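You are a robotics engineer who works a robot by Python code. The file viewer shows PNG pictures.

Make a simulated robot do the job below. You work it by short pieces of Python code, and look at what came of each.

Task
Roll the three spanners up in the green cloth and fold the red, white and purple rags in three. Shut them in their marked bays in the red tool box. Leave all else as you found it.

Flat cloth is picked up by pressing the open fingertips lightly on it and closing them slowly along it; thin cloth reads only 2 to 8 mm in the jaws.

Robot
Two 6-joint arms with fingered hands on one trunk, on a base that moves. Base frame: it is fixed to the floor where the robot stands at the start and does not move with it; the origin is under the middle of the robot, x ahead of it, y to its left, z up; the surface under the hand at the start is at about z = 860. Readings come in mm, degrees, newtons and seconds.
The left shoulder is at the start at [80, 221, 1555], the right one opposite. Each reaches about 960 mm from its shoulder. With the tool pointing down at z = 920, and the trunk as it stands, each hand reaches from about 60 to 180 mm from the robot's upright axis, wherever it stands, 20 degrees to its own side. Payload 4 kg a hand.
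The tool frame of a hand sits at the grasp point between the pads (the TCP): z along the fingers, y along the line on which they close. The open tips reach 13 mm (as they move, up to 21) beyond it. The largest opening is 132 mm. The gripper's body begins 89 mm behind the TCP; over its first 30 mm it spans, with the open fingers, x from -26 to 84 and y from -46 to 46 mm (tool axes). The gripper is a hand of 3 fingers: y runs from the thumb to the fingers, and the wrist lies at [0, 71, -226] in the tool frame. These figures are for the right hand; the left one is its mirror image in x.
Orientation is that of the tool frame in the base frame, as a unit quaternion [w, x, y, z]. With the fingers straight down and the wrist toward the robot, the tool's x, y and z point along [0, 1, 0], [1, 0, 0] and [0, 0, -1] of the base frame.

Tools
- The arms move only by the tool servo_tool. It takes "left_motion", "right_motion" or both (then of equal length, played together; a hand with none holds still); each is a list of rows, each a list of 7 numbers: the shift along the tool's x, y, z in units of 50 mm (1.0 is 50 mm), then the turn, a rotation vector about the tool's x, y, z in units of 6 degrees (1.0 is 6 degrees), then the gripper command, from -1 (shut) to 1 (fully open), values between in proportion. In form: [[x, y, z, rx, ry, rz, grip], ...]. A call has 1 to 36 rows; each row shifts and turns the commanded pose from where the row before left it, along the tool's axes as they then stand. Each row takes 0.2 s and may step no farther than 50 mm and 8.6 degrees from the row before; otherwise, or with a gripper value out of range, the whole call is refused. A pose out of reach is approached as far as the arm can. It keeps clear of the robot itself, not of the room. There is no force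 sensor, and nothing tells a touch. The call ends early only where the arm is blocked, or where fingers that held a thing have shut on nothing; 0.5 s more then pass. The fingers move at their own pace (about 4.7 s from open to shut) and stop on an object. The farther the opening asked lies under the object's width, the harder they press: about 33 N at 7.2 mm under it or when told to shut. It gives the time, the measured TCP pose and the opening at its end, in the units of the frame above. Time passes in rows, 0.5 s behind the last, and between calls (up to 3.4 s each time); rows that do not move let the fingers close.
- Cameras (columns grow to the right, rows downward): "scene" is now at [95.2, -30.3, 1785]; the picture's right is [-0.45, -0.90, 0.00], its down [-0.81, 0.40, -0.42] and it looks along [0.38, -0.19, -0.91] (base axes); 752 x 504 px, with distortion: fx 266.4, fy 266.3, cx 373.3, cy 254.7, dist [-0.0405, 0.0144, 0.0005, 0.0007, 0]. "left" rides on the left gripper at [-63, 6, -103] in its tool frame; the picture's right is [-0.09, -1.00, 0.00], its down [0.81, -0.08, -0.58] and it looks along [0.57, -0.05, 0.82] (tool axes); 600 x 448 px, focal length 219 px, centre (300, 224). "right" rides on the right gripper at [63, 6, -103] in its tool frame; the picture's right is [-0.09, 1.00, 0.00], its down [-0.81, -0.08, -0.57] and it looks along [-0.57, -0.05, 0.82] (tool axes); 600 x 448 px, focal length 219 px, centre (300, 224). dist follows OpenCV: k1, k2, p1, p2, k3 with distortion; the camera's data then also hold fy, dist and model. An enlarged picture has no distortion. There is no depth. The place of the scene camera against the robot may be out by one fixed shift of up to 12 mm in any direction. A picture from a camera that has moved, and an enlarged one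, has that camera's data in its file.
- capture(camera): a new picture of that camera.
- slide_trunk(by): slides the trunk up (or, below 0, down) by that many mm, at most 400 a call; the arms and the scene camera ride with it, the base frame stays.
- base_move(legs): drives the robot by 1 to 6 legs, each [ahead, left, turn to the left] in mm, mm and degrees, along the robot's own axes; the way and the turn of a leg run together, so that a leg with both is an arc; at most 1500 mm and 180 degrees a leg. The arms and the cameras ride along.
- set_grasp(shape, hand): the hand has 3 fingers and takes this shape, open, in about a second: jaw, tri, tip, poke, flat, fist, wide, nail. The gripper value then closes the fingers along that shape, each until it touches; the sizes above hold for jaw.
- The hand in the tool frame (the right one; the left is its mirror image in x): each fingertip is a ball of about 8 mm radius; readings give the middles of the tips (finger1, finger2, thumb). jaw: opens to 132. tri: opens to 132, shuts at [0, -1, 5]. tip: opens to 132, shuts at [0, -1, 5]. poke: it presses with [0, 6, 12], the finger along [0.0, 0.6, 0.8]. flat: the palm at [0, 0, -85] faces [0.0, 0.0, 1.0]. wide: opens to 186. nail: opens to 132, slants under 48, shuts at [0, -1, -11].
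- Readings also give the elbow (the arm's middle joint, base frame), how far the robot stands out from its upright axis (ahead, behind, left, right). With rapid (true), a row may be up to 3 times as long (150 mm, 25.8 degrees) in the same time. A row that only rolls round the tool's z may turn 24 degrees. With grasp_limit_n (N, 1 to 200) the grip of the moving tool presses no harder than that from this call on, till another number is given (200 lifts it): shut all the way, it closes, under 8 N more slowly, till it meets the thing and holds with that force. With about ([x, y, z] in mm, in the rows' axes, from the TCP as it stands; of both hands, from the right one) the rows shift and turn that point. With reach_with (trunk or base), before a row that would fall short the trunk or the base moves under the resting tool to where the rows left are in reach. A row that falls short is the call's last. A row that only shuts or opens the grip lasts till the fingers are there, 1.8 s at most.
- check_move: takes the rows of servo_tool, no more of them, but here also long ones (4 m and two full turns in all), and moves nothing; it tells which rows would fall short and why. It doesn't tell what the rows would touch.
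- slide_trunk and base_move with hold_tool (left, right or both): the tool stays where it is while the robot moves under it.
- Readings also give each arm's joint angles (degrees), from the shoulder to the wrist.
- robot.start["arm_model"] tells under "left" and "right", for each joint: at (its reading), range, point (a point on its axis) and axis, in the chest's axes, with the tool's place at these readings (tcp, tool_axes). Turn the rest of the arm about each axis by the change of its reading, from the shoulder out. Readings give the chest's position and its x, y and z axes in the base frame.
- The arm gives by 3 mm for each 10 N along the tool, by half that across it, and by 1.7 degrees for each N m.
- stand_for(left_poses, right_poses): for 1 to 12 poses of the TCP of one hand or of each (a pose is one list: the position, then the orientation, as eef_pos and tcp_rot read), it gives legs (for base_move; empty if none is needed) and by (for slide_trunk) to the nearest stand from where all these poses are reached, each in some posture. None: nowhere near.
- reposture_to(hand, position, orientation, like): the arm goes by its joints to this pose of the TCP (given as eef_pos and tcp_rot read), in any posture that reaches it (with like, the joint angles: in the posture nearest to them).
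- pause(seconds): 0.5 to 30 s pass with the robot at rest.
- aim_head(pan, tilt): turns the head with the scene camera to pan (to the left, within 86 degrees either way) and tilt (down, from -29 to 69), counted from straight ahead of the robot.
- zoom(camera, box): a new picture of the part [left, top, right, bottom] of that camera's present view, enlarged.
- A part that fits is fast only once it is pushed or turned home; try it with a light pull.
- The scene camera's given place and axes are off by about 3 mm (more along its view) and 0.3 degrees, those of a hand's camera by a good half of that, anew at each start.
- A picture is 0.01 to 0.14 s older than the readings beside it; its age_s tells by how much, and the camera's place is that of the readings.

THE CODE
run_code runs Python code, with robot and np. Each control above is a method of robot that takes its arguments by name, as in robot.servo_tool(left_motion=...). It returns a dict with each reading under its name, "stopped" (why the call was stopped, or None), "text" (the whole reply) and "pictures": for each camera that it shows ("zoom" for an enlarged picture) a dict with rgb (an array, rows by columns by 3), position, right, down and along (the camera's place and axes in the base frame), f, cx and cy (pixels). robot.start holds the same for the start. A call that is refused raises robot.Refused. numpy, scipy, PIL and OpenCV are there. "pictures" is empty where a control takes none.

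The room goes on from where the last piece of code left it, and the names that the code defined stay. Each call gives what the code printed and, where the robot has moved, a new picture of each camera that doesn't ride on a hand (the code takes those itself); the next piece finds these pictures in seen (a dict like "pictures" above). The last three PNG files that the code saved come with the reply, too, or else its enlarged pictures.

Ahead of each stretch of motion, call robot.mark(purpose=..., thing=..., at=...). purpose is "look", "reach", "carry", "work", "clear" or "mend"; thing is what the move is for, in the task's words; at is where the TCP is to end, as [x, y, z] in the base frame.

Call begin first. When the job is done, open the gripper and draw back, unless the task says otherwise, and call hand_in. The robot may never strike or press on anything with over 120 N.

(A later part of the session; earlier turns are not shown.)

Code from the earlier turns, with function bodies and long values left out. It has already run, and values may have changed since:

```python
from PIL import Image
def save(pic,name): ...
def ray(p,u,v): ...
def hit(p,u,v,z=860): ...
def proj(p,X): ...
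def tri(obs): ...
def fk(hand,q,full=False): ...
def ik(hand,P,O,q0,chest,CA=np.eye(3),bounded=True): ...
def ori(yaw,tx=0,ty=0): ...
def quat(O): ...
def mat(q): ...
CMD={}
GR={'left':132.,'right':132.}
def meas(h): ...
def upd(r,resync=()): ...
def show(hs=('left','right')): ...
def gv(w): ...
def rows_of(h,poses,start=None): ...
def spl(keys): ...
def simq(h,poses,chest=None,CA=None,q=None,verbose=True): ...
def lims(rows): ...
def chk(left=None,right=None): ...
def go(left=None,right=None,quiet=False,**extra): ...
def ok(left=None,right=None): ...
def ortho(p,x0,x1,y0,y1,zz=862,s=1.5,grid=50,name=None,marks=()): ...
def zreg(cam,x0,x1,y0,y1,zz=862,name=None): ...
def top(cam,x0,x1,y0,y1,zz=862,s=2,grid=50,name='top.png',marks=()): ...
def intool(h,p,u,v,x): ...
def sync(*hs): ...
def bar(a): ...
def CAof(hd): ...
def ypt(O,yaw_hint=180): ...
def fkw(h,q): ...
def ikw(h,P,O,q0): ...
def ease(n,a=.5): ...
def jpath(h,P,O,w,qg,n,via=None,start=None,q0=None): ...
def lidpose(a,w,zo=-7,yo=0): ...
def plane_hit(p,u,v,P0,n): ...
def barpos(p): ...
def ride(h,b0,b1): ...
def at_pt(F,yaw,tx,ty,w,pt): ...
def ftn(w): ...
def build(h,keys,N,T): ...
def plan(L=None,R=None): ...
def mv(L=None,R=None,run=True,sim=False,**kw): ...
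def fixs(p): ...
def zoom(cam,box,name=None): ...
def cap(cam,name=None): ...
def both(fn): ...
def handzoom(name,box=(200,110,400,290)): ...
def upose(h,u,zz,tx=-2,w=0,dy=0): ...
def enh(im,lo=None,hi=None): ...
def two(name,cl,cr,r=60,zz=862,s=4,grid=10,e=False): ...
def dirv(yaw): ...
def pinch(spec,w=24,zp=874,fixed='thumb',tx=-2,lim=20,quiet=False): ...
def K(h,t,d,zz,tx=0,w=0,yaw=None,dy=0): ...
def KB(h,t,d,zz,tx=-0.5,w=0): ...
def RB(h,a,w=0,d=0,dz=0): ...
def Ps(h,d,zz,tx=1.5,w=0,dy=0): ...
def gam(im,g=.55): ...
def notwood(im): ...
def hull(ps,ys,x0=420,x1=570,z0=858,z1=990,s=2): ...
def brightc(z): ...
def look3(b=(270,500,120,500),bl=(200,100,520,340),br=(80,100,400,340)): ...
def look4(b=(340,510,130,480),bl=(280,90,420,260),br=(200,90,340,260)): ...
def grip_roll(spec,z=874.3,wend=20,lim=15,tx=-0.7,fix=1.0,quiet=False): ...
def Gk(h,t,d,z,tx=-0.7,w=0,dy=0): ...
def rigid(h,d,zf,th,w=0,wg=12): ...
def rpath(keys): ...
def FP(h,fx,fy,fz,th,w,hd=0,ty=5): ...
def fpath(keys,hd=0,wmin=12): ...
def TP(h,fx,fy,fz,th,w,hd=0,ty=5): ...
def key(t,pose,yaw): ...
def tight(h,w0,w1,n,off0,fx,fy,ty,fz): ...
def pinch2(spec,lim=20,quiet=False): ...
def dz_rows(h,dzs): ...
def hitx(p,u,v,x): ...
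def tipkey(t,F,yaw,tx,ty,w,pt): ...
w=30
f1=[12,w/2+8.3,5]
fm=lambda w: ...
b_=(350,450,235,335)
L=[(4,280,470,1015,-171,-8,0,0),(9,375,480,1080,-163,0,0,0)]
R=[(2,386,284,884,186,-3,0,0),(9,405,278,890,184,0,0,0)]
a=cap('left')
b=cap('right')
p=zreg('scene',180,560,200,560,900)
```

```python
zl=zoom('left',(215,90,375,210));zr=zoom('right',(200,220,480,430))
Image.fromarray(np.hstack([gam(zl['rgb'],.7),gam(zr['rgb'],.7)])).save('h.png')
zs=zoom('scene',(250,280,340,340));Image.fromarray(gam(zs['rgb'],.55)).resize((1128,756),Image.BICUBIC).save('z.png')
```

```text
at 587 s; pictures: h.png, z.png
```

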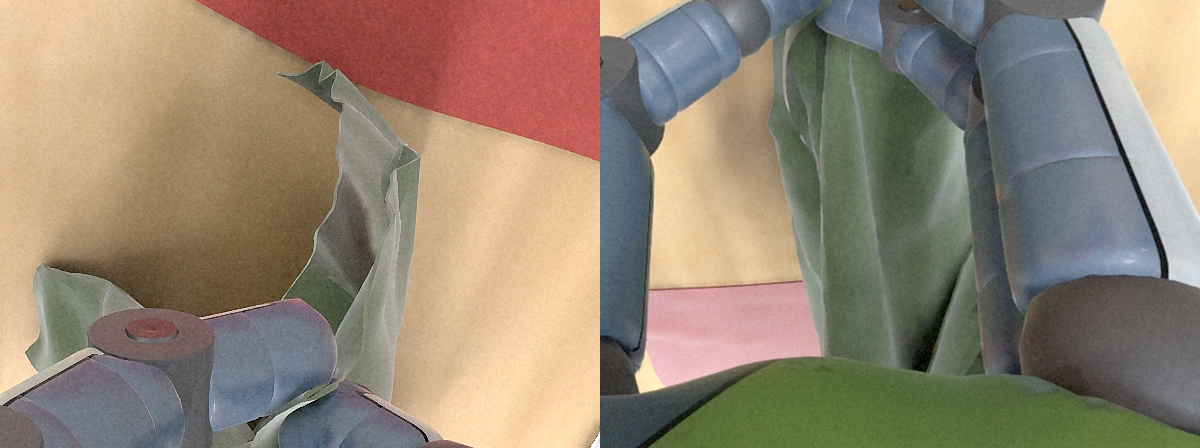

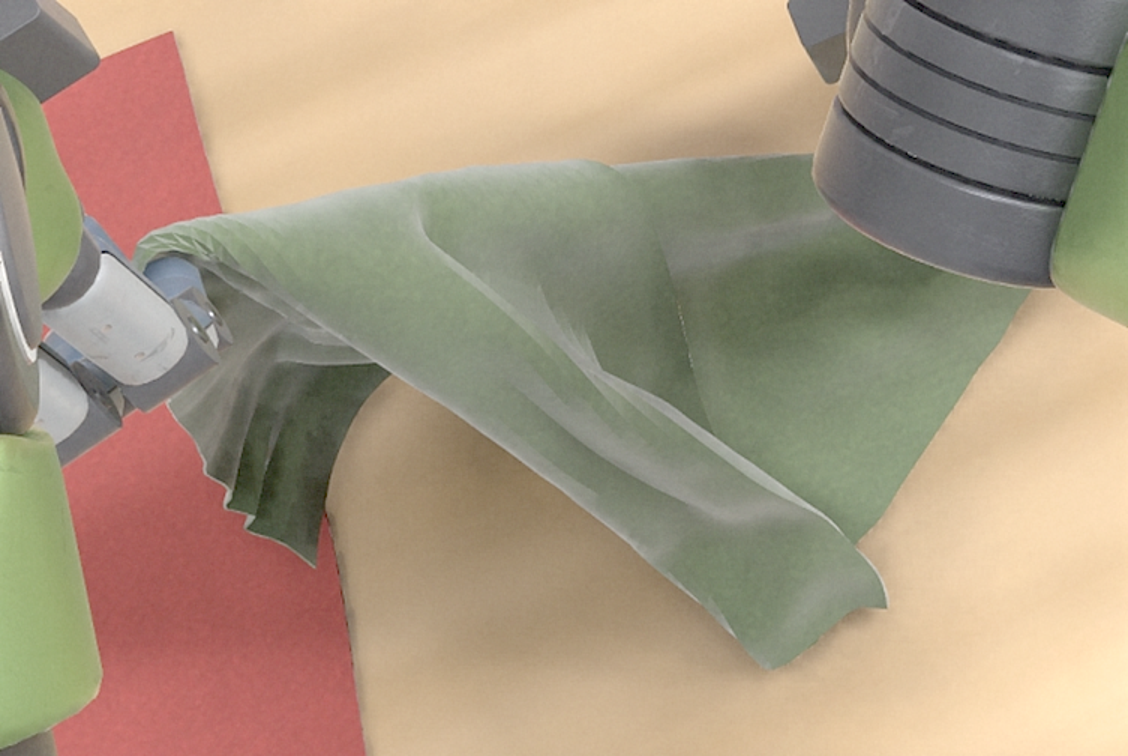

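```python
s=752/1128
for nm,a,b in(('corner',(277,73),(317,567)),('bend',(415,150),(168,400)),('tail',(42,265),(772,668)),('tail2',(26,357),(886,606))):
    X,e=tri([(zl,*a),(zs,b[0]*s,b[1]*s)]);print(nm,X,e,np.linalg.norm(X-meas('left')[0]),np.linalg.norm(X-meas('right')[0]))
```

```text
corner [352.8 498.5 891. ] [0.04374686381194721, 0.043746863811862505] 191.79127832495212 228.75664547836425
bend [389.6 505.4 961.5] [1.557558423395513, 1.557558423395601] 122.73255304763781 240.6308880568472
tail [288.2 394.2 858.6] [0.20781422144701217, 0.20781422144713146] 253.69385932101096 169.4517829598398
tail2 [290.9 357.8 869.5] [0.7930014930913246, 0.7930014930912875] 258.5973756454541 142.17688695077507
at 587 s; pictures: none, as the robot has not moved
```

```python
robot.mark(purpose='mend',thing='green cloth, corner laid open',at=[222,462,888])
L=[(3,455,478,1078,-163,0,0,0),(5,440,478,1046,-163,0,0,0),(8,355,474,1022,-166,-3,0,0),(11,285,468,972,-170,-7,0,0),(14,238,464,915,-173,-8,0,0),(16,222,462,888,-174,-8,0,0)]
R=[(3,462,276,890,184,0,0,0),(16,462,274,886,184,0,0,0)]
if mv(L,R,run=False,sim=True): mv(L,R)
a=cap('left');b=cap('right');Image.fromarray(np.hstack([gam(a['rgb'],.7),gam(b['rgb'],.7)])).save('h.png')
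p=zreg('scene',180,680,130,560,865);Image.fromarray(gam(ortho(p,180,680,130,560,865,2,25),.7)).save('top.png')
```

```text
left max err 0.0 max dq 7 qmin [ -20.3  -33.8    0.   108.   -15.9  -75.9 -157.8] qmax [ -11.4   -3.8    0.   122.3  -12.4  -45.2 -150.4]
right max err 0.0 max dq 4 qmin [ -33.3   -3.     0.    78.9  -28.2  -49.8 -136.8] qmax [ -29.9    0.9    0.    83.9  -26.4  -47.3 -133.2]
ok 16
t 591.2 stopped None base [-11.3, 268.5, 5.0] chest [-10.3, 268.8, 1583.3]
left [220.4 464.6 888.7] err [-1.6  2.6  0.7] rot err [ 0.   0.1 -0.6] w 1.2 q [-19.7, -34.5, 0.0, 108.6, -15.1, -44.7, -152.0] tips [[-12.0, 6.9, 4.7], [12.0, 6.4, 4.1], [0.0, -2.4, -0.5]]
right [461.4 271.5 888. ] err [-0.6 -2.5  2. ] rot err [-0.2 -0.2 -0.1] w 6.0 q [-30.1, 0.0, 0.0, 80.4, -26.9, -47.8, -136.4] tips [[11.9, 7.0, 3.6], [-11.8, 5.7, 2.3], [-0.1, -4.6, 0.2]]
at 591 s; pictures: scene, h.png, top.png
```

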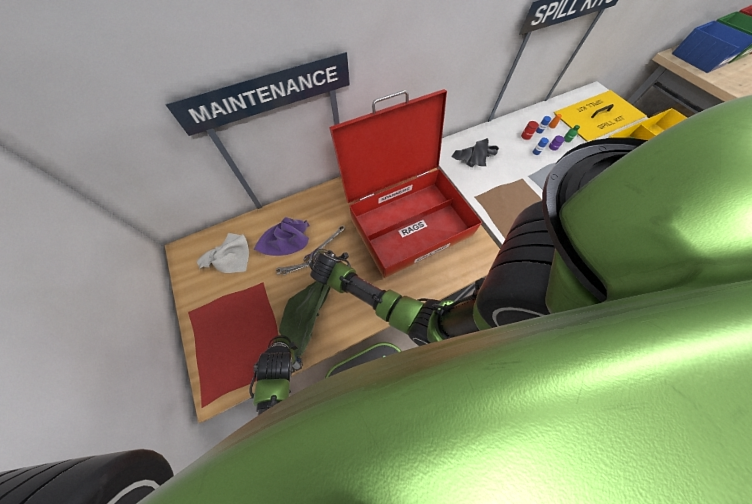

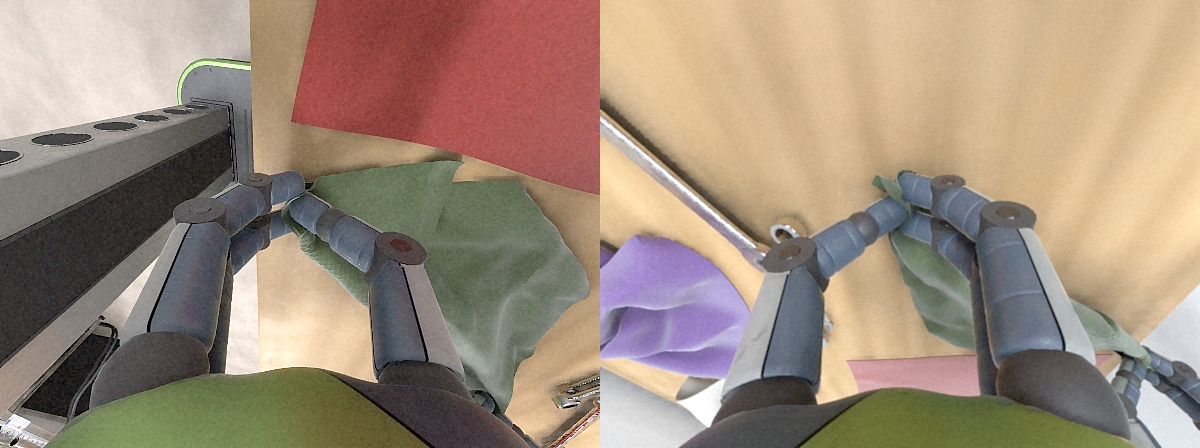

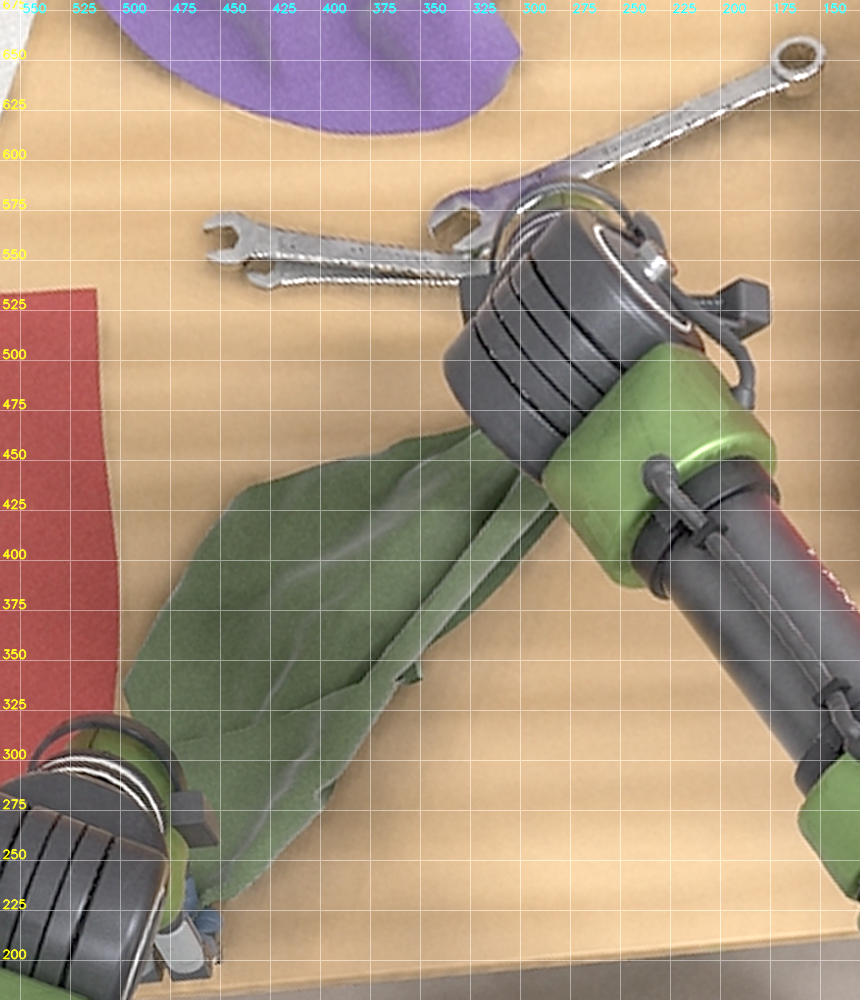

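```python
robot.mark(purpose='mend',thing='green cloth, corner laid open',at=[500,440,890])
L=[(3,232,460,965,-173,-8,0,0),(7,300,455,1075,-166,-3,0,0),(9,325,454,1082,-164,0,0,0),(11,350,452,1050,-164,0,0,0),(14,420,448,1005,-166,2,0,0),(17,475,443,940,-169,3,0,0),(20,500,440,890,-171,3,0,0)]
R=[(3,430,270,895,184,0,0,0),(8,325,252,892,184,-3,0,0),(20,318,250,886,184,-3,0,0)]
if mv(L,R,run=False,sim=True): mv(L,R)
a=cap('left');b=cap('right');Image.fromarray(np.hstack([gam(a['rgb'],.7),gam(b['rgb'],.7)])).save('h.png')
p=zreg('scene',180,680,130,560,865);Image.fromarray(gam(ortho(p,180,680,130,560,865,2,25),.7)).save('top.png')
```

```text
left max err 0.0 max dq 7 qmin [ -21.2  -35.3    0.    77.8  -20.7  -76.2 -153.5] qmax [ -15.4    1.7    0.   134.8  -13.8  -40.2 -148.5]
right max err 0.0 max dq 3 qmin [ -42.4  -16.7    0.    81.   -30.1  -55.6 -136.5] qmax [ -30.4   -0.4    0.    96.8  -26.5  -48.3 -124.5]
ok 20
t 596.5 stopped None base [-11.3, 268.5, 5.0] chest [-9.4, 268.1, 1583.2]
left [499.  440.2 890.5] err [-1.   0.2  0.5] rot err [ 0.1  0.2 -0.6] w 1.2 q [-15.3, 0.9, 0.0, 79.3, -19.7, -40.6, -150.8] tips [[-12.0, 6.9, 4.7], [12.0, 6.4, 4.1], [-0.8, -1.7, -0.4]]
right [317.7 247.4 887.1] err [-0.3 -2.6  1.1] rot err [-0.1 -0.1 -0. ] w 6.0 q [-43.1, -17.4, 0.0, 97.2, -30.8, -55.5, -123.7] tips [[11.9, 7.0, 3.6], [-11.8, 5.7, 2.3], [-0.1, -4.6, 0.2]]
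at 596 s; pictures: scene, h.png, top.png
```

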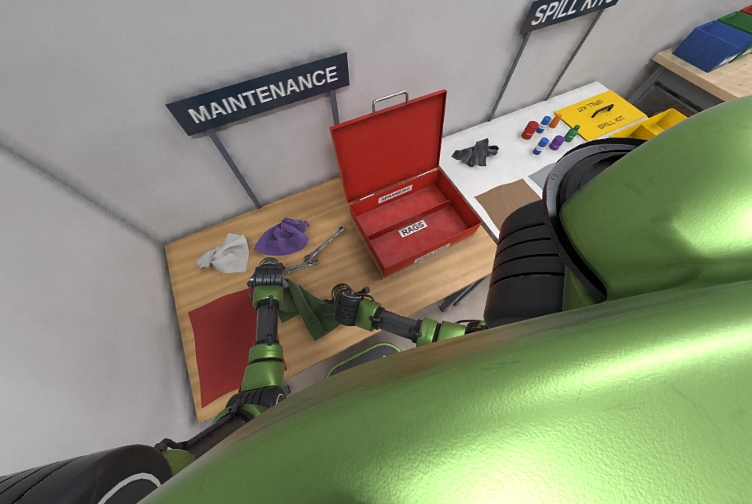

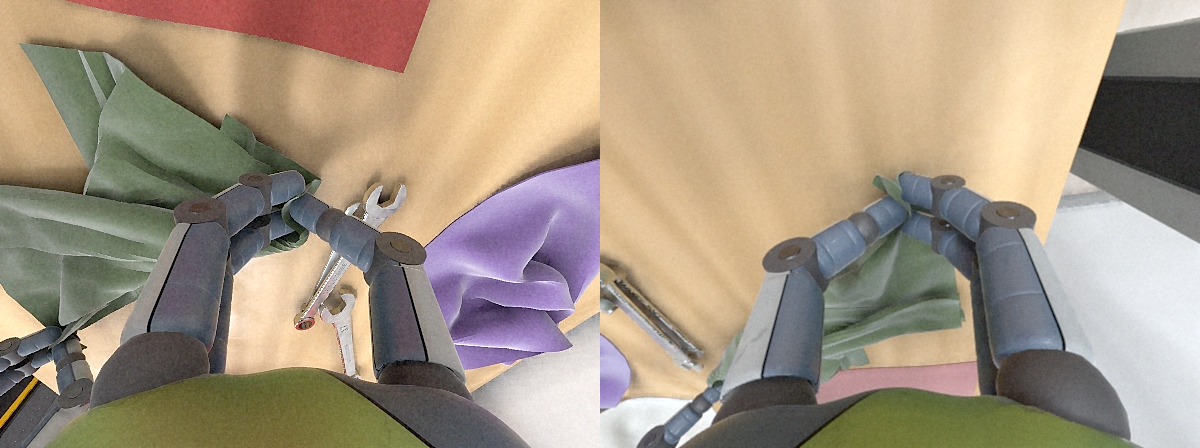

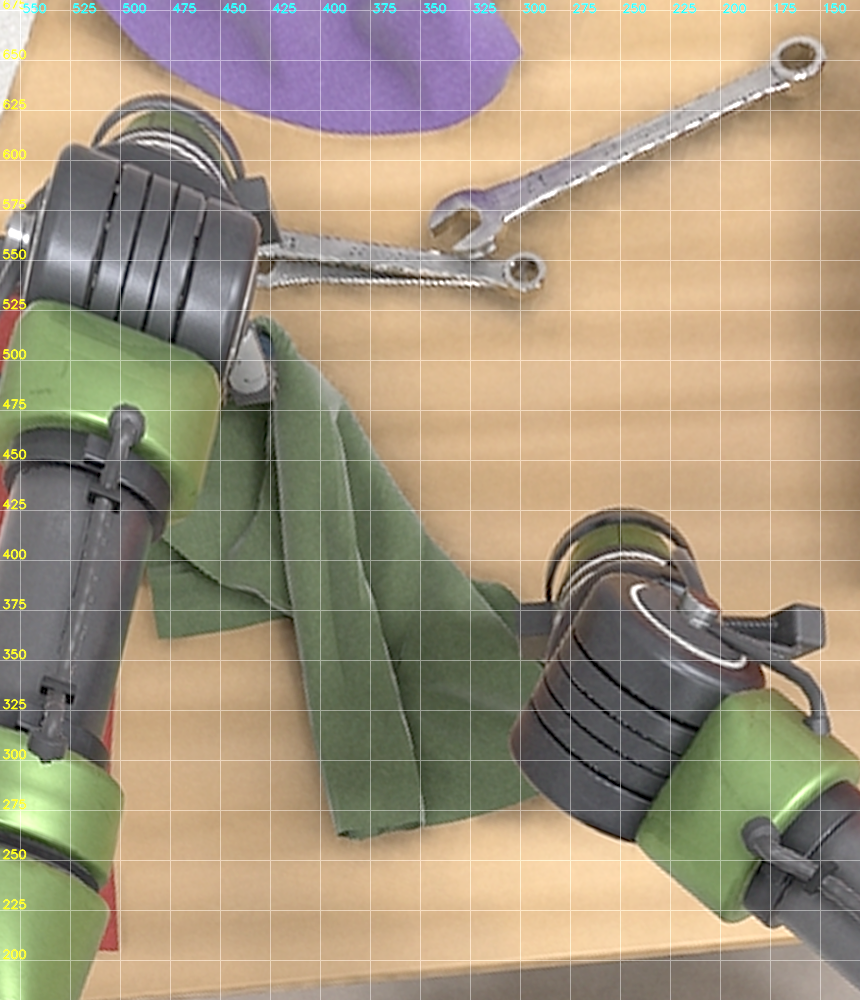

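```python
robot.mark(purpose='clear',thing='green cloth',at=[490,445,915])
L=[(3,498,440,890,-171,3,0,16),(5,496,441,894,-171,3,0,26),(7,485,446,918,-172,4,0,26)]
if mv(L,None,run=False): mv(L,None,quiet=True)
robot.mark(purpose='reach',thing='green cloth, far-left corner',at=[392,458,895])
L=[(3,420,455,915,-173,6,0,26),(5,392,458,897,-174,7,0,25)]
if mv(L,None,run=False,sim=True): mv(L,None)
a=cap('left');b=cap('right');Image.fromarray(np.hstack([gam(a['rgb'],.7),gam(b['rgb'],.7)])).save('h.png')
b_=(330,460,400,520);Image.fromarray(gam(ortho(zreg('left',*b_,862),*b_,862,6,10),.7)).save('o.png')
```

```text
ok 7
left max err 0.0 max dq 4 qmin [ -15.8  -17.4    0.    91.2  -21.5  -42.8 -153.4] qmax [ -15.    -6.7    0.    97.2  -18.4  -35.3 -150.6]
ok 5
t 600.7 stopped None base [-11.3, 268.5, 5.0] chest [-10.3, 268.3, 1583.3]
left [390.8 459.2 897.5] err [-1.2  1.2  0.5] rot err [-0.   0.  -0.6] w 25.6 q [-15.4, -18.1, 0.0, 97.2, -20.3, -35.0, -152.2] tips [[-11.9, 20.9, 5.4], [12.0, 21.0, 5.7], [-0.2, -21.6, 4.2]]
at 601 s; pictures: scene, h.png, o.png
```

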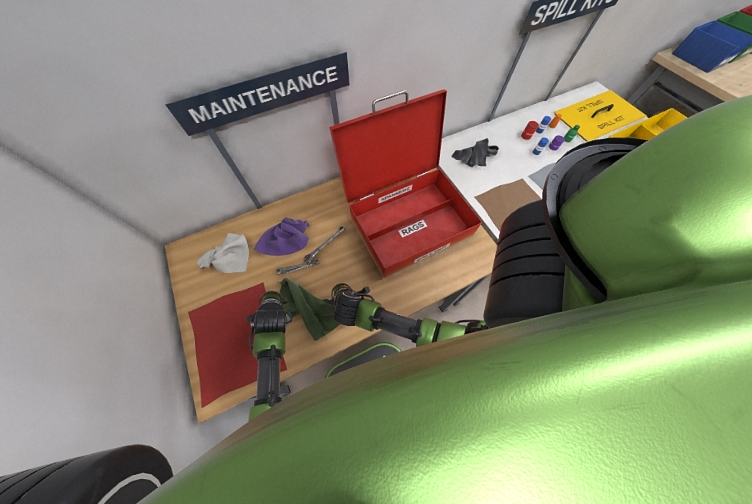

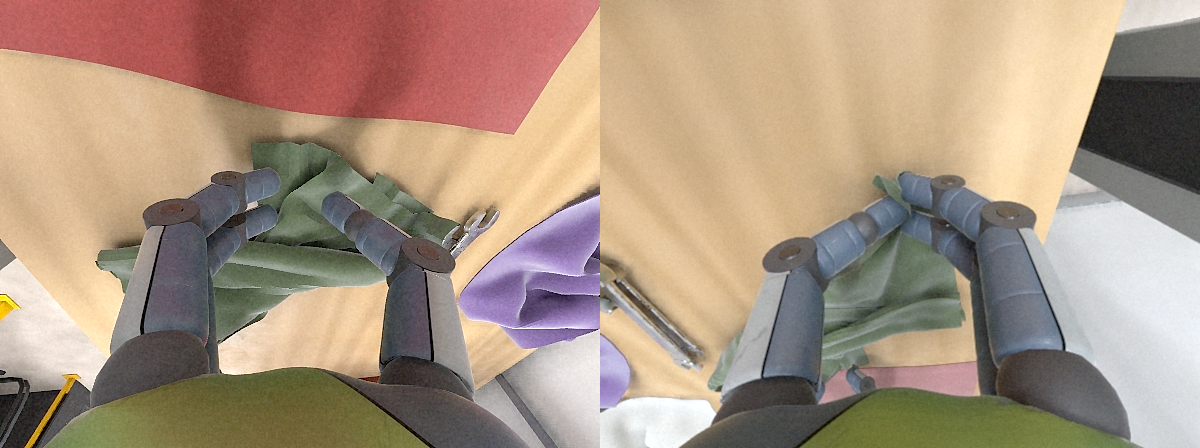

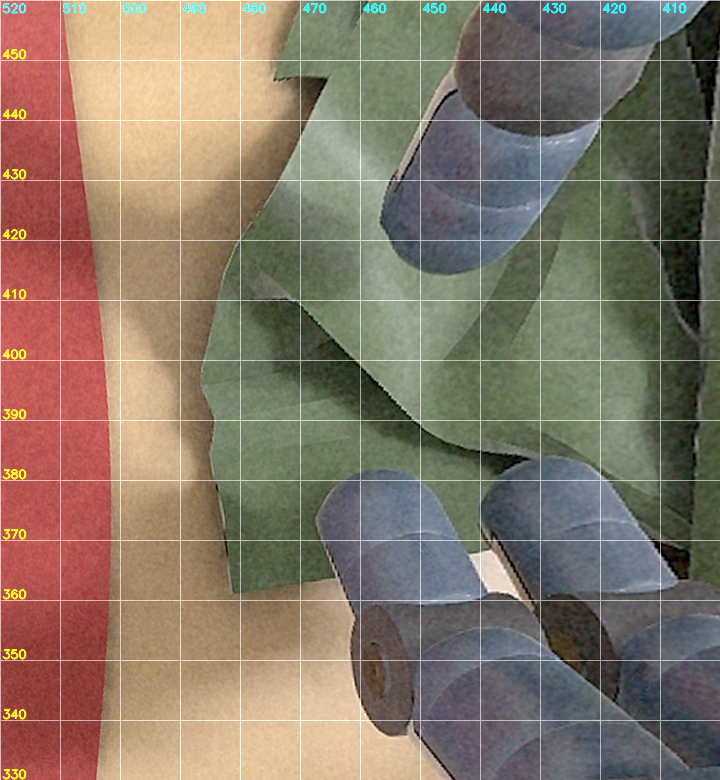

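```python
w=24
robot.mark(purpose='reach',thing='green cloth, far-left corner',at=[372,458,873])
L=[tipkey(2,[373,457,874],-174,7,0,w,fm(w)),tipkey(3,[373,457,867.8],-174,7,0,w,fm(w)),tipkey(6,[347,455,867.8],-174,6,0,w,fm(w)),tipkey(8,[346,455,867.8],-174,-1,0,w,fm(w))]
if mv(L,None,run=False): mv(L,None,quiet=True)
def close_rows(h,fix,n=None):
    P,O=CMD[h];w=GR[h];n=n or int(np.ceil(w/5.2));d=-O[:,1].copy();d[2]=0;d/=np.linalg.norm(d)
    rows=[(P+fix*d*(w/2)*(i/n)*.92,O,max(0,w*(1-i/n))) for i in range(1,n+1)]
    return rows+[rows[-1]]*2
b_=(320,450,400,520);Image.fromarray(gam(ortho(zreg('left',*b_,862),*b_,862,5,10),.7)).save('o.png')
go(close_rows('left',0.5),grasp_limit_n=20)
a=zoom('left',(200,110,400,260))['rgb'];Image.fromarray(gam(a,.7)).save('h.png')
```

```text
ok 8
t 604.7 stopped None base [-11.3, 268.5, 5.0] chest [-10.4, 268.1, 1583.3]
left [370.4 458.9 873.1] err [-1.4  1.2  0.7] rot err [-0.1  0.1 -0.6] w 6.3 q [-14.3, -16.1, 0.0, 93.4, -14.2, -40.2, -157.5] tips [[-12.3, 3.8, 2.6], [12.0, 5.9, 3.2], [-0.2, -2.5, -1.1]]
at 605 s; pictures: scene, o.png, h.png
```

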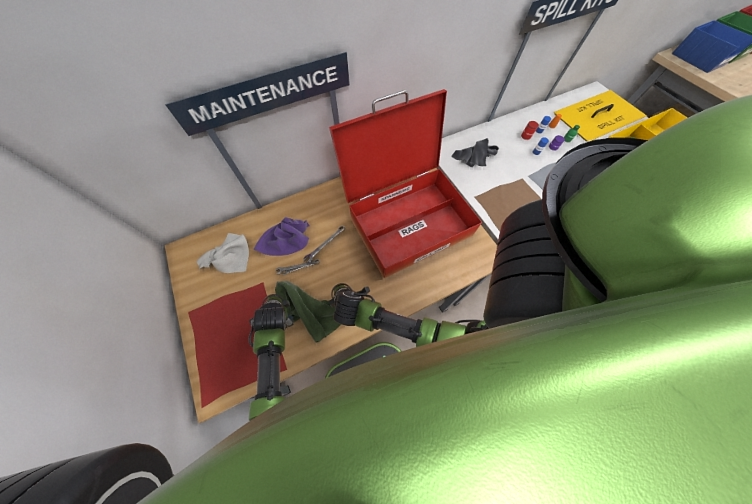

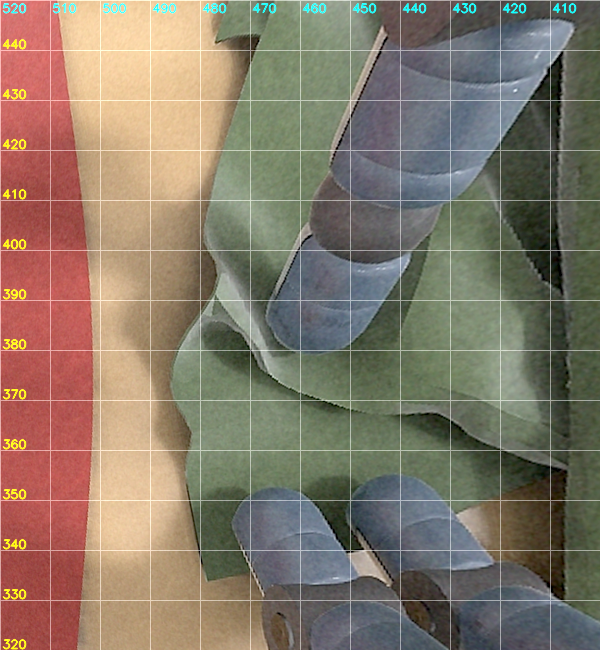

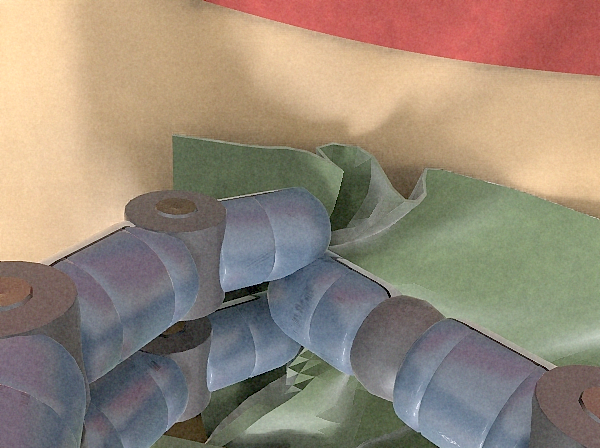

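```python
robot.mark(purpose='mend',thing='green cloth, spread again',at=[360,455,915])
L=[(2,371,457,885,-174,-1,0,0),(5,360,455,915,-174,-1,0,0)]
R=[(5,335,240,915,184,-2,0,0)]
if mv(L,R,run=False): mv(L,R)
a=zoom('left',(170,80,430,275))['rgb'];b=zoom('right',(170,110,430,305))['rgb'];Image.fromarray(np.hstack([gam(a,.7),gam(b,.7)])).save('h.png')
```

```text
ok 5
t 606.4 stopped None base [-11.3, 268.5, 5.0] chest [-10.4, 268.2, 1583.2]
left [358.9 456.3 915.4] err [-1.1  1.3  0.4] rot err [-0.1  0.1 -0.6] w 3.7 q [-15.4, -19.4, 0.0, 103.3, -13.4, -46.8, -158.3] tips [[-12.0, 2.7, 2.3], [12.0, 3.3, 1.3], [-0.2, -0.8, -1.3]]
right [334.6 238.  916.4] err [-0.4 -2.   1.4] rot err [-0.1 -0.1 -0.1] w 6.0 q [-39.3, -18.1, 0.0, 102.6, -28.5, -57.1, -129.9] tips [[11.9, 7.0, 3.6], [-11.8, 5.7, 2.3], [-0.1, -4.6, 0.2]]
at 606 s; pictures: scene, h.png
```

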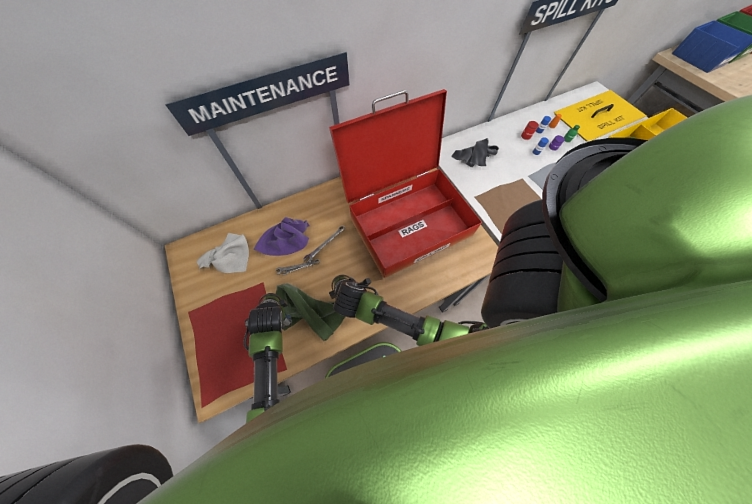

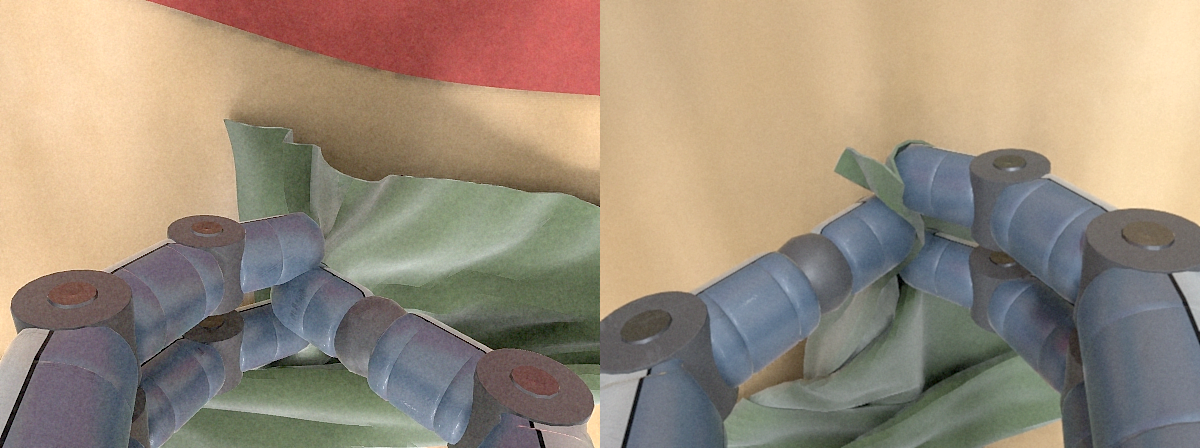

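```python
def RB(a,b,hd=5.0,c=(-11.3,268.5)):
    h_=np.radians(hd);return (c[0]+a*np.cos(h_)-b*np.sin(h_),c[1]+a*np.sin(h_)+b*np.cos(h_))
robot.mark(purpose='mend',thing='green cloth, spread again',at=[*RB(490,120),1215])
L=[(5,*RB(400,140),1010,-174,2,0,0),(11,*RB(460,122),1160,-174,12,0,0),(15,*RB(490,118),1215,-174,18,0,0)]
R=[(5,*RB(385,-82),1010,184,2,0,0),(11,*RB(460,-103),1160,184,12,0,0),(15,*RB(490,-108),1215,184,18,0,0)]
if mv(L,R,run=False,sim=True): mv(L,R)
a=cap('left');b=cap('right');Image.fromarray(np.hstack([gam(a['rgb'],.7),gam(b['rgb'],.7)])).save('h.png')
zs=zoom('scene',(200,200,400,335));Image.fromarray(gam(zs['rgb'],.6)).resize((1128,756),Image.BICUBIC).save('z.png')
```

```text
left max err 0.0 max dq 3 qmin [ -20.8  -19.3    0.   105.5  -18.9  -76.7 -163.5] qmax [ -16.4   -3.3    0.   135.1  -14.4  -49.6 -156.9]
right max err 0.0 max dq 3 qmin [ -37.2  -17.9    0.   104.7  -26.9  -77.2 -162.2] qmax [ -22.5   -2.8    0.   134.6  -20.   -58.1 -133.3]
ok 15
STOPPED t: 607.9
left_eef_pos: [372.3, 444.8, 1003.7]
left_tcp_rot: [-0.01, 0.739, -0.674, 0.009]
left_grip_width: 0.0
left_shape: jaw
left_fingertips: [[-12.7, 1.4, 4.0], [11.2, 2.1, 3.5], [0.2, -2.6, 1.4]]
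left_joint angles: [-18.1, -19.8, 0.0, 117.8, -14.2, -58.8, -158.5]
left_elbow: [-40.0, 516.0, 1218.0]
right_eef_pos: [375.2, 219.1, 1004.6]
right_tcp_rot: [-0.011, 0.731, -0.682, 0.01]
right_grip_width: 6.0
right_shape: jaw
right_fingertips: [[11.9, 7.0, 3.6], [-11.8, 5.7, 2.3], [-0.1, -4.6, 0.2]]
right_joint angles: [-32.1, -18.2, 0.0, 116.7, -23.9, -63.9, -143.0]
right_elbow: [23.0, 6.0, 1215.0]
left joints allow a turn about the tool's z of: [10.0, -90.0]
right joints allow a turn about the tool's z of: [80.0, -20.0]
trunk travel left (down, up): [-836.0, 4.0]
robot x, y, heading: [-11.3, 268.5, 5.0]
stands out: [450.0, 290.0, 310.0, 340.0]
chest position: [-10.1, 268.1, 1583.2]
chest axes: [[0.9962, 0.0869, -0.0009], [-0.0869, 0.9962, 0.0], [0.0009, 0.0001, 1.0]]
head pan, tilt: [-26.5, 64.9]
stopped in row 5 (left hand): the held thing left the tool; the commanded pose is now the measured one
t 607.9 stopped stopped in row 5 (left hand): the held thing left the tool; the commanded pose is now the measured one base [-11.3, 268.5, 5.0] chest [-10.1, 268.1, 1583.2]
left [ 372.3  444.8 1003.7] err [ -94.3   16.  -211.3] rot err [-1.6 16.4 -0.7] w 0.0 q [-18.1, -19.8, 0.0, 117.8, -14.2, -58.8, -158.5] tips [[-12.7, 1.4, 4.0], [11.2, 2.1, 3.5], [0.2, -2.6, 1.4]]
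right [ 375.2  219.1 1004.6] err [-111.    15.5 -210.4] rot err [-1.1 16.3 -0. ] w 6.0 q [-32.1, -18.2, 0.0, 116.7, -23.9, -63.9, -143.0] tips [[11.9, 7.0, 3.6], [-11.8, 5.7, 2.3], [-0.1, -4.6, 0.2]]
at 608 s; pictures: scene, h.png, z.png
```

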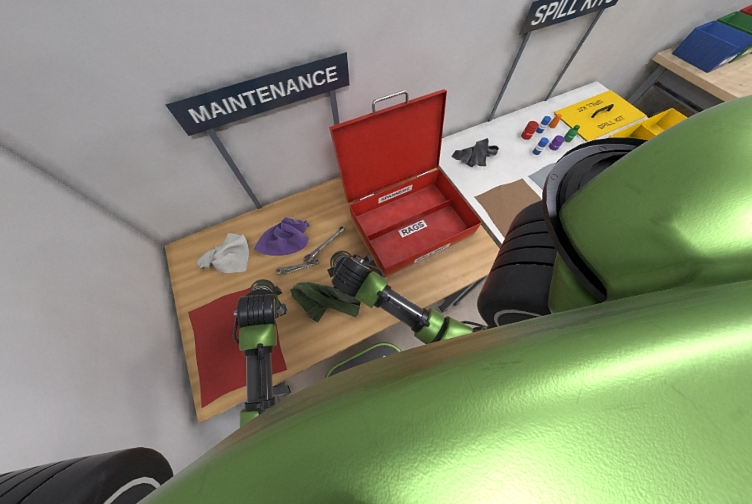

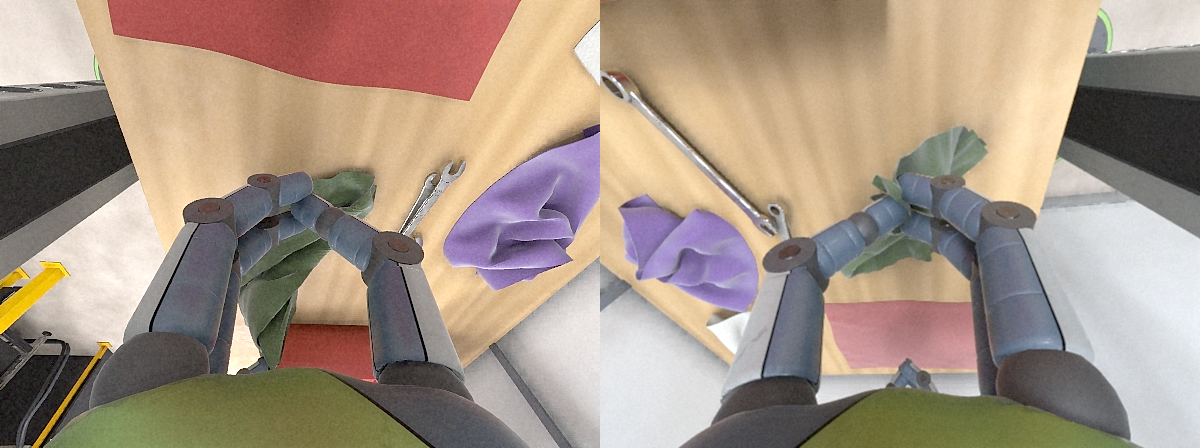

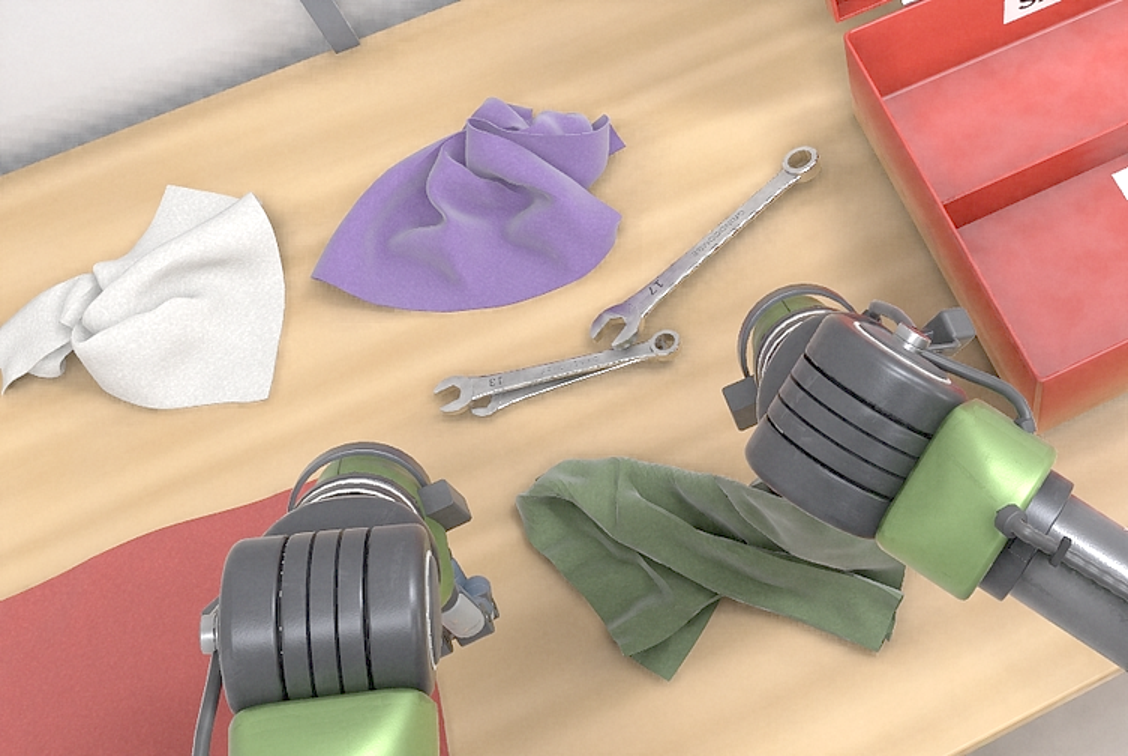

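```python
sync('left','right');GR['left']=0;GR['right']=0
b_=(260,480,190,480);p=zreg('scene',*b_,865);im=ortho(p,*b_,863,4,20)
g=im.astype(float);Image.fromarray(np.clip((g-20)*2.6,0,255).astype(np.uint8)).save('o.png')
a=zoom('left',(200,150,420,380))['rgb'];Image.fromarray(gam(a,.7)).save('h.png')
```

```text
at 608 s; pictures: o.png, h.png
```

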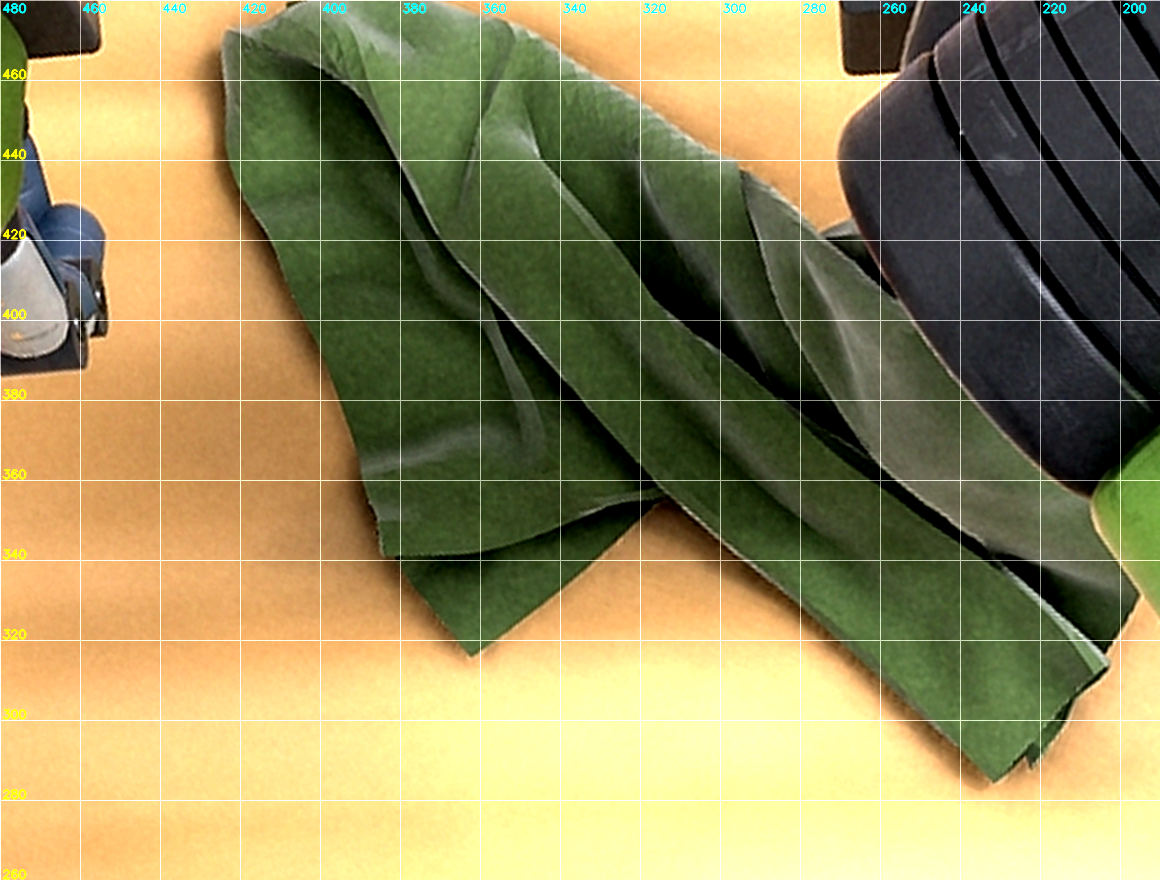

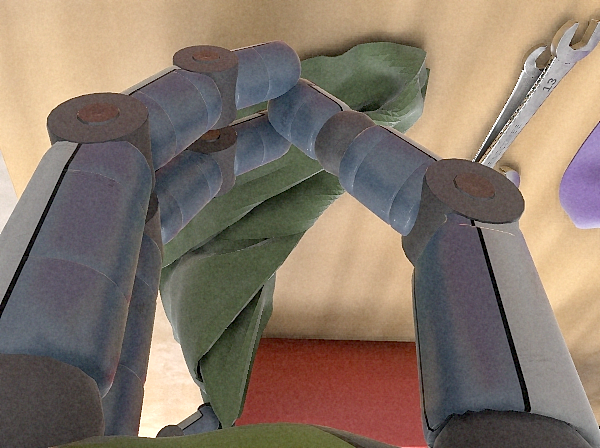

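```python
robot.mark(purpose='mend',thing='green cloth, hung up to untangle it',at=[480,290,1300])
R=[(5,410,262,1130,182,10,0,0),(12,480,290,1300,176,28,0,0)]
L=[(12,400,520,1060,-150,8,0,44)]
if mv(L,R,run=False,sim=True): mv(L,R)
a=cap('left');b=cap('right');Image.fromarray(np.hstack([gam(a['rgb'],.7),gam(b['rgb'],.7)])).save('h.png')
zs=zoom('scene',(240,180,440,315));Image.fromarray(gam(zs['rgb'],.6)).resize((1128,756),Image.BICUBIC).save('z.png')
```

```text
left max err 0.0 max dq 1 qmin [ -17.2  -19.2    0.   117.8  -28.   -67.  -157.4] qmax [ -10.6  -16.7    0.   123.   -15.1  -59.3 -142.7]
right max err 0.0 max dq 3 qmin [ -42.2  -16.4    0.   119.   -46.3  -86.8 -151.3] qmax [ -33.2    8.9    0.   133.2  -24.7  -67.2 -143. ]
ok 12
t 611.3 stopped None base [-11.3, 268.5, 5.0] chest [-9.8, 268.8, 1583.2]
left [ 399.8  520.5 1059.9] err [-0.2  0.5 -0.1] rot err [-0.   0.1  0.2] w 43.6 q [-10.7, -17.4, 0.0, 123.7, -28.3, -67.1, -142.3] tips [[-12.3, 30.5, 4.7], [12.0, 29.9, 5.5], [0.4, -31.3, 4.7]]
right [ 479.9  290.4 1300.3] err [-0.1  0.4  0.3] rot err [-0.1  0.3  0.1] w 5.9 q [-42.8, 8.8, 0.0, 133.8, -46.7, -87.2, -151.6] tips [[11.9, 7.0, 3.6], [-11.8, 5.7, 2.3], [-0.1, -4.6, 0.2]]
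at 612 s; pictures: scene, h.png, z.png
```

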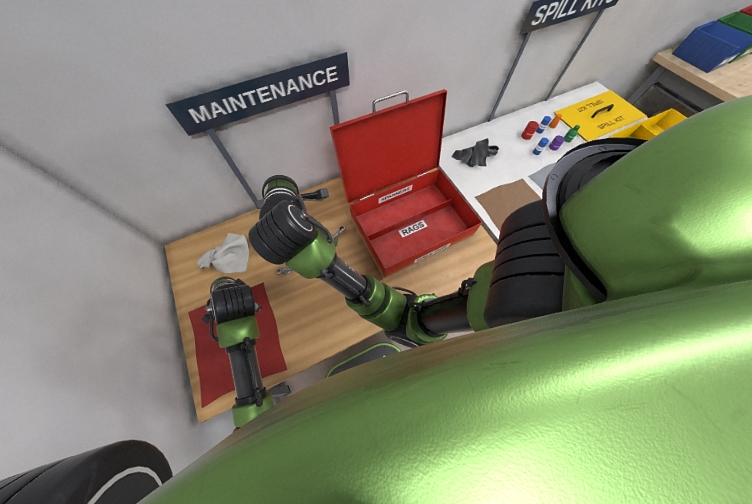

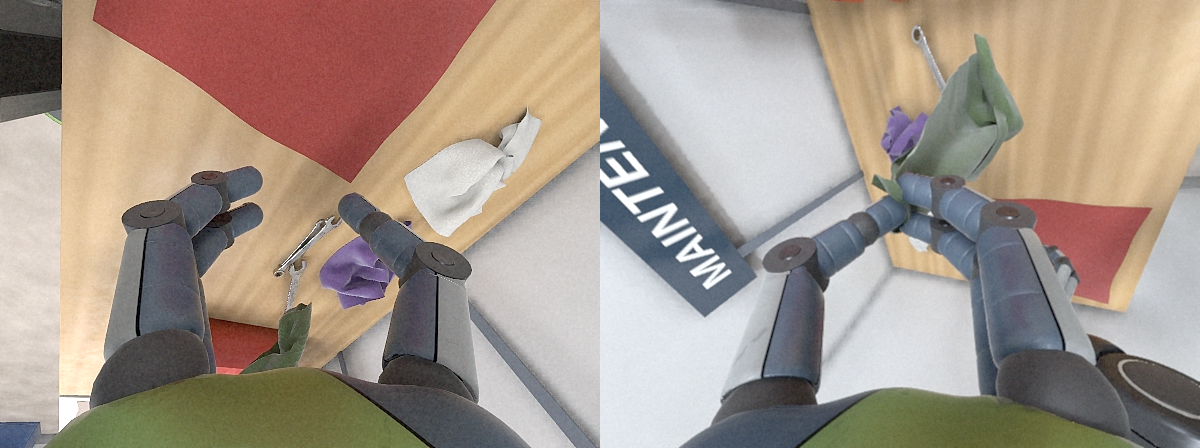

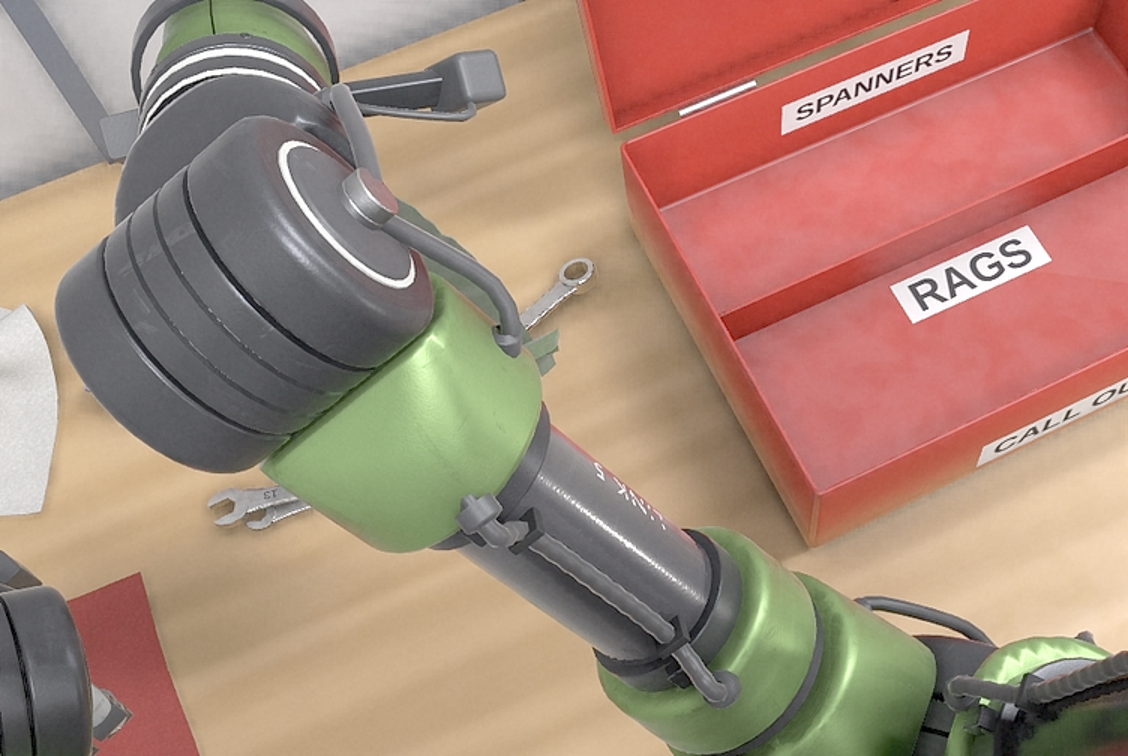

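```python
robot.mark(purpose='reach',thing='green cloth, second corner',at=[440,440,1070])
for yw,tx,ty in((-160,10,40),(-170,10,45),(-150,20,35),(-180,15,50)):
    print(yw,tx,ty);simq('left',[(np.array([440,440,1070]),ori(yw,tx,ty),44)])
```

```text
-160 10 40
1 [ 440  440 1070] [   4.1  -20.3    0.   118.2   27.3  -41.1 -164.5] e0 dq56
-170 10 45
1 [ 440  440 1070] [   7.6  -16.5    0.   115.6   38.   -49.5 -173. ] e19 dq66
-150 20 35
1 [ 440  440 1070] [ -10.8  -25.8    0.   120.4  -24.2  -29.6 -116.5] e0 dq37
-180 15 50
1 [ 440  440 1070] [   7.7  -14.5    0.   114.7   41.1  -53.1 -173. ] e53 dq69
at 612 s; pictures: none, as the robot has not moved
```

```python
L=[(7,425,450,1075,-157,12,35,50)]
if mv(L,None,run=False,sim=True): mv(L,None)
a=cap('left');b=cap('right');Image.fromarray(np.hstack([gam(a['rgb'],.7),gam(b['rgb'],.7)])).save('h.png')
zr=zoom('right',(250,10,500,200));Image.fromarray(gam(zr['rgb'],.7)).resize((1200,896),Image.BICUBIC).save('z.png')
```

```text
left max err 0.0 max dq 8 qmin [  -9.3  -23.8    0.   122.7  -23.8  -63.2 -155.1] qmax [   1.1  -18.2    0.   125.3   13.8  -39.4 -142.4]
ok 7
t 617.9 stopped None base [-11.3, 268.5, 5.0] chest [-9.8, 268.9, 1583.2]
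left [ 424.7  449.8 1074.8] err [-0.3 -0.2 -0.2] rot err [-0.2  0.1 -0. ] w 49.3 q [1.4, -24.4, 0.0, 123.3, 14.6, -39.3, -155.7] tips [[-11.7, 32.8, 5.2], [11.1, 31.8, 4.6], [0.2, -33.4, 3.5]]
at 618 s; pictures: scene, h.png, z.png
```

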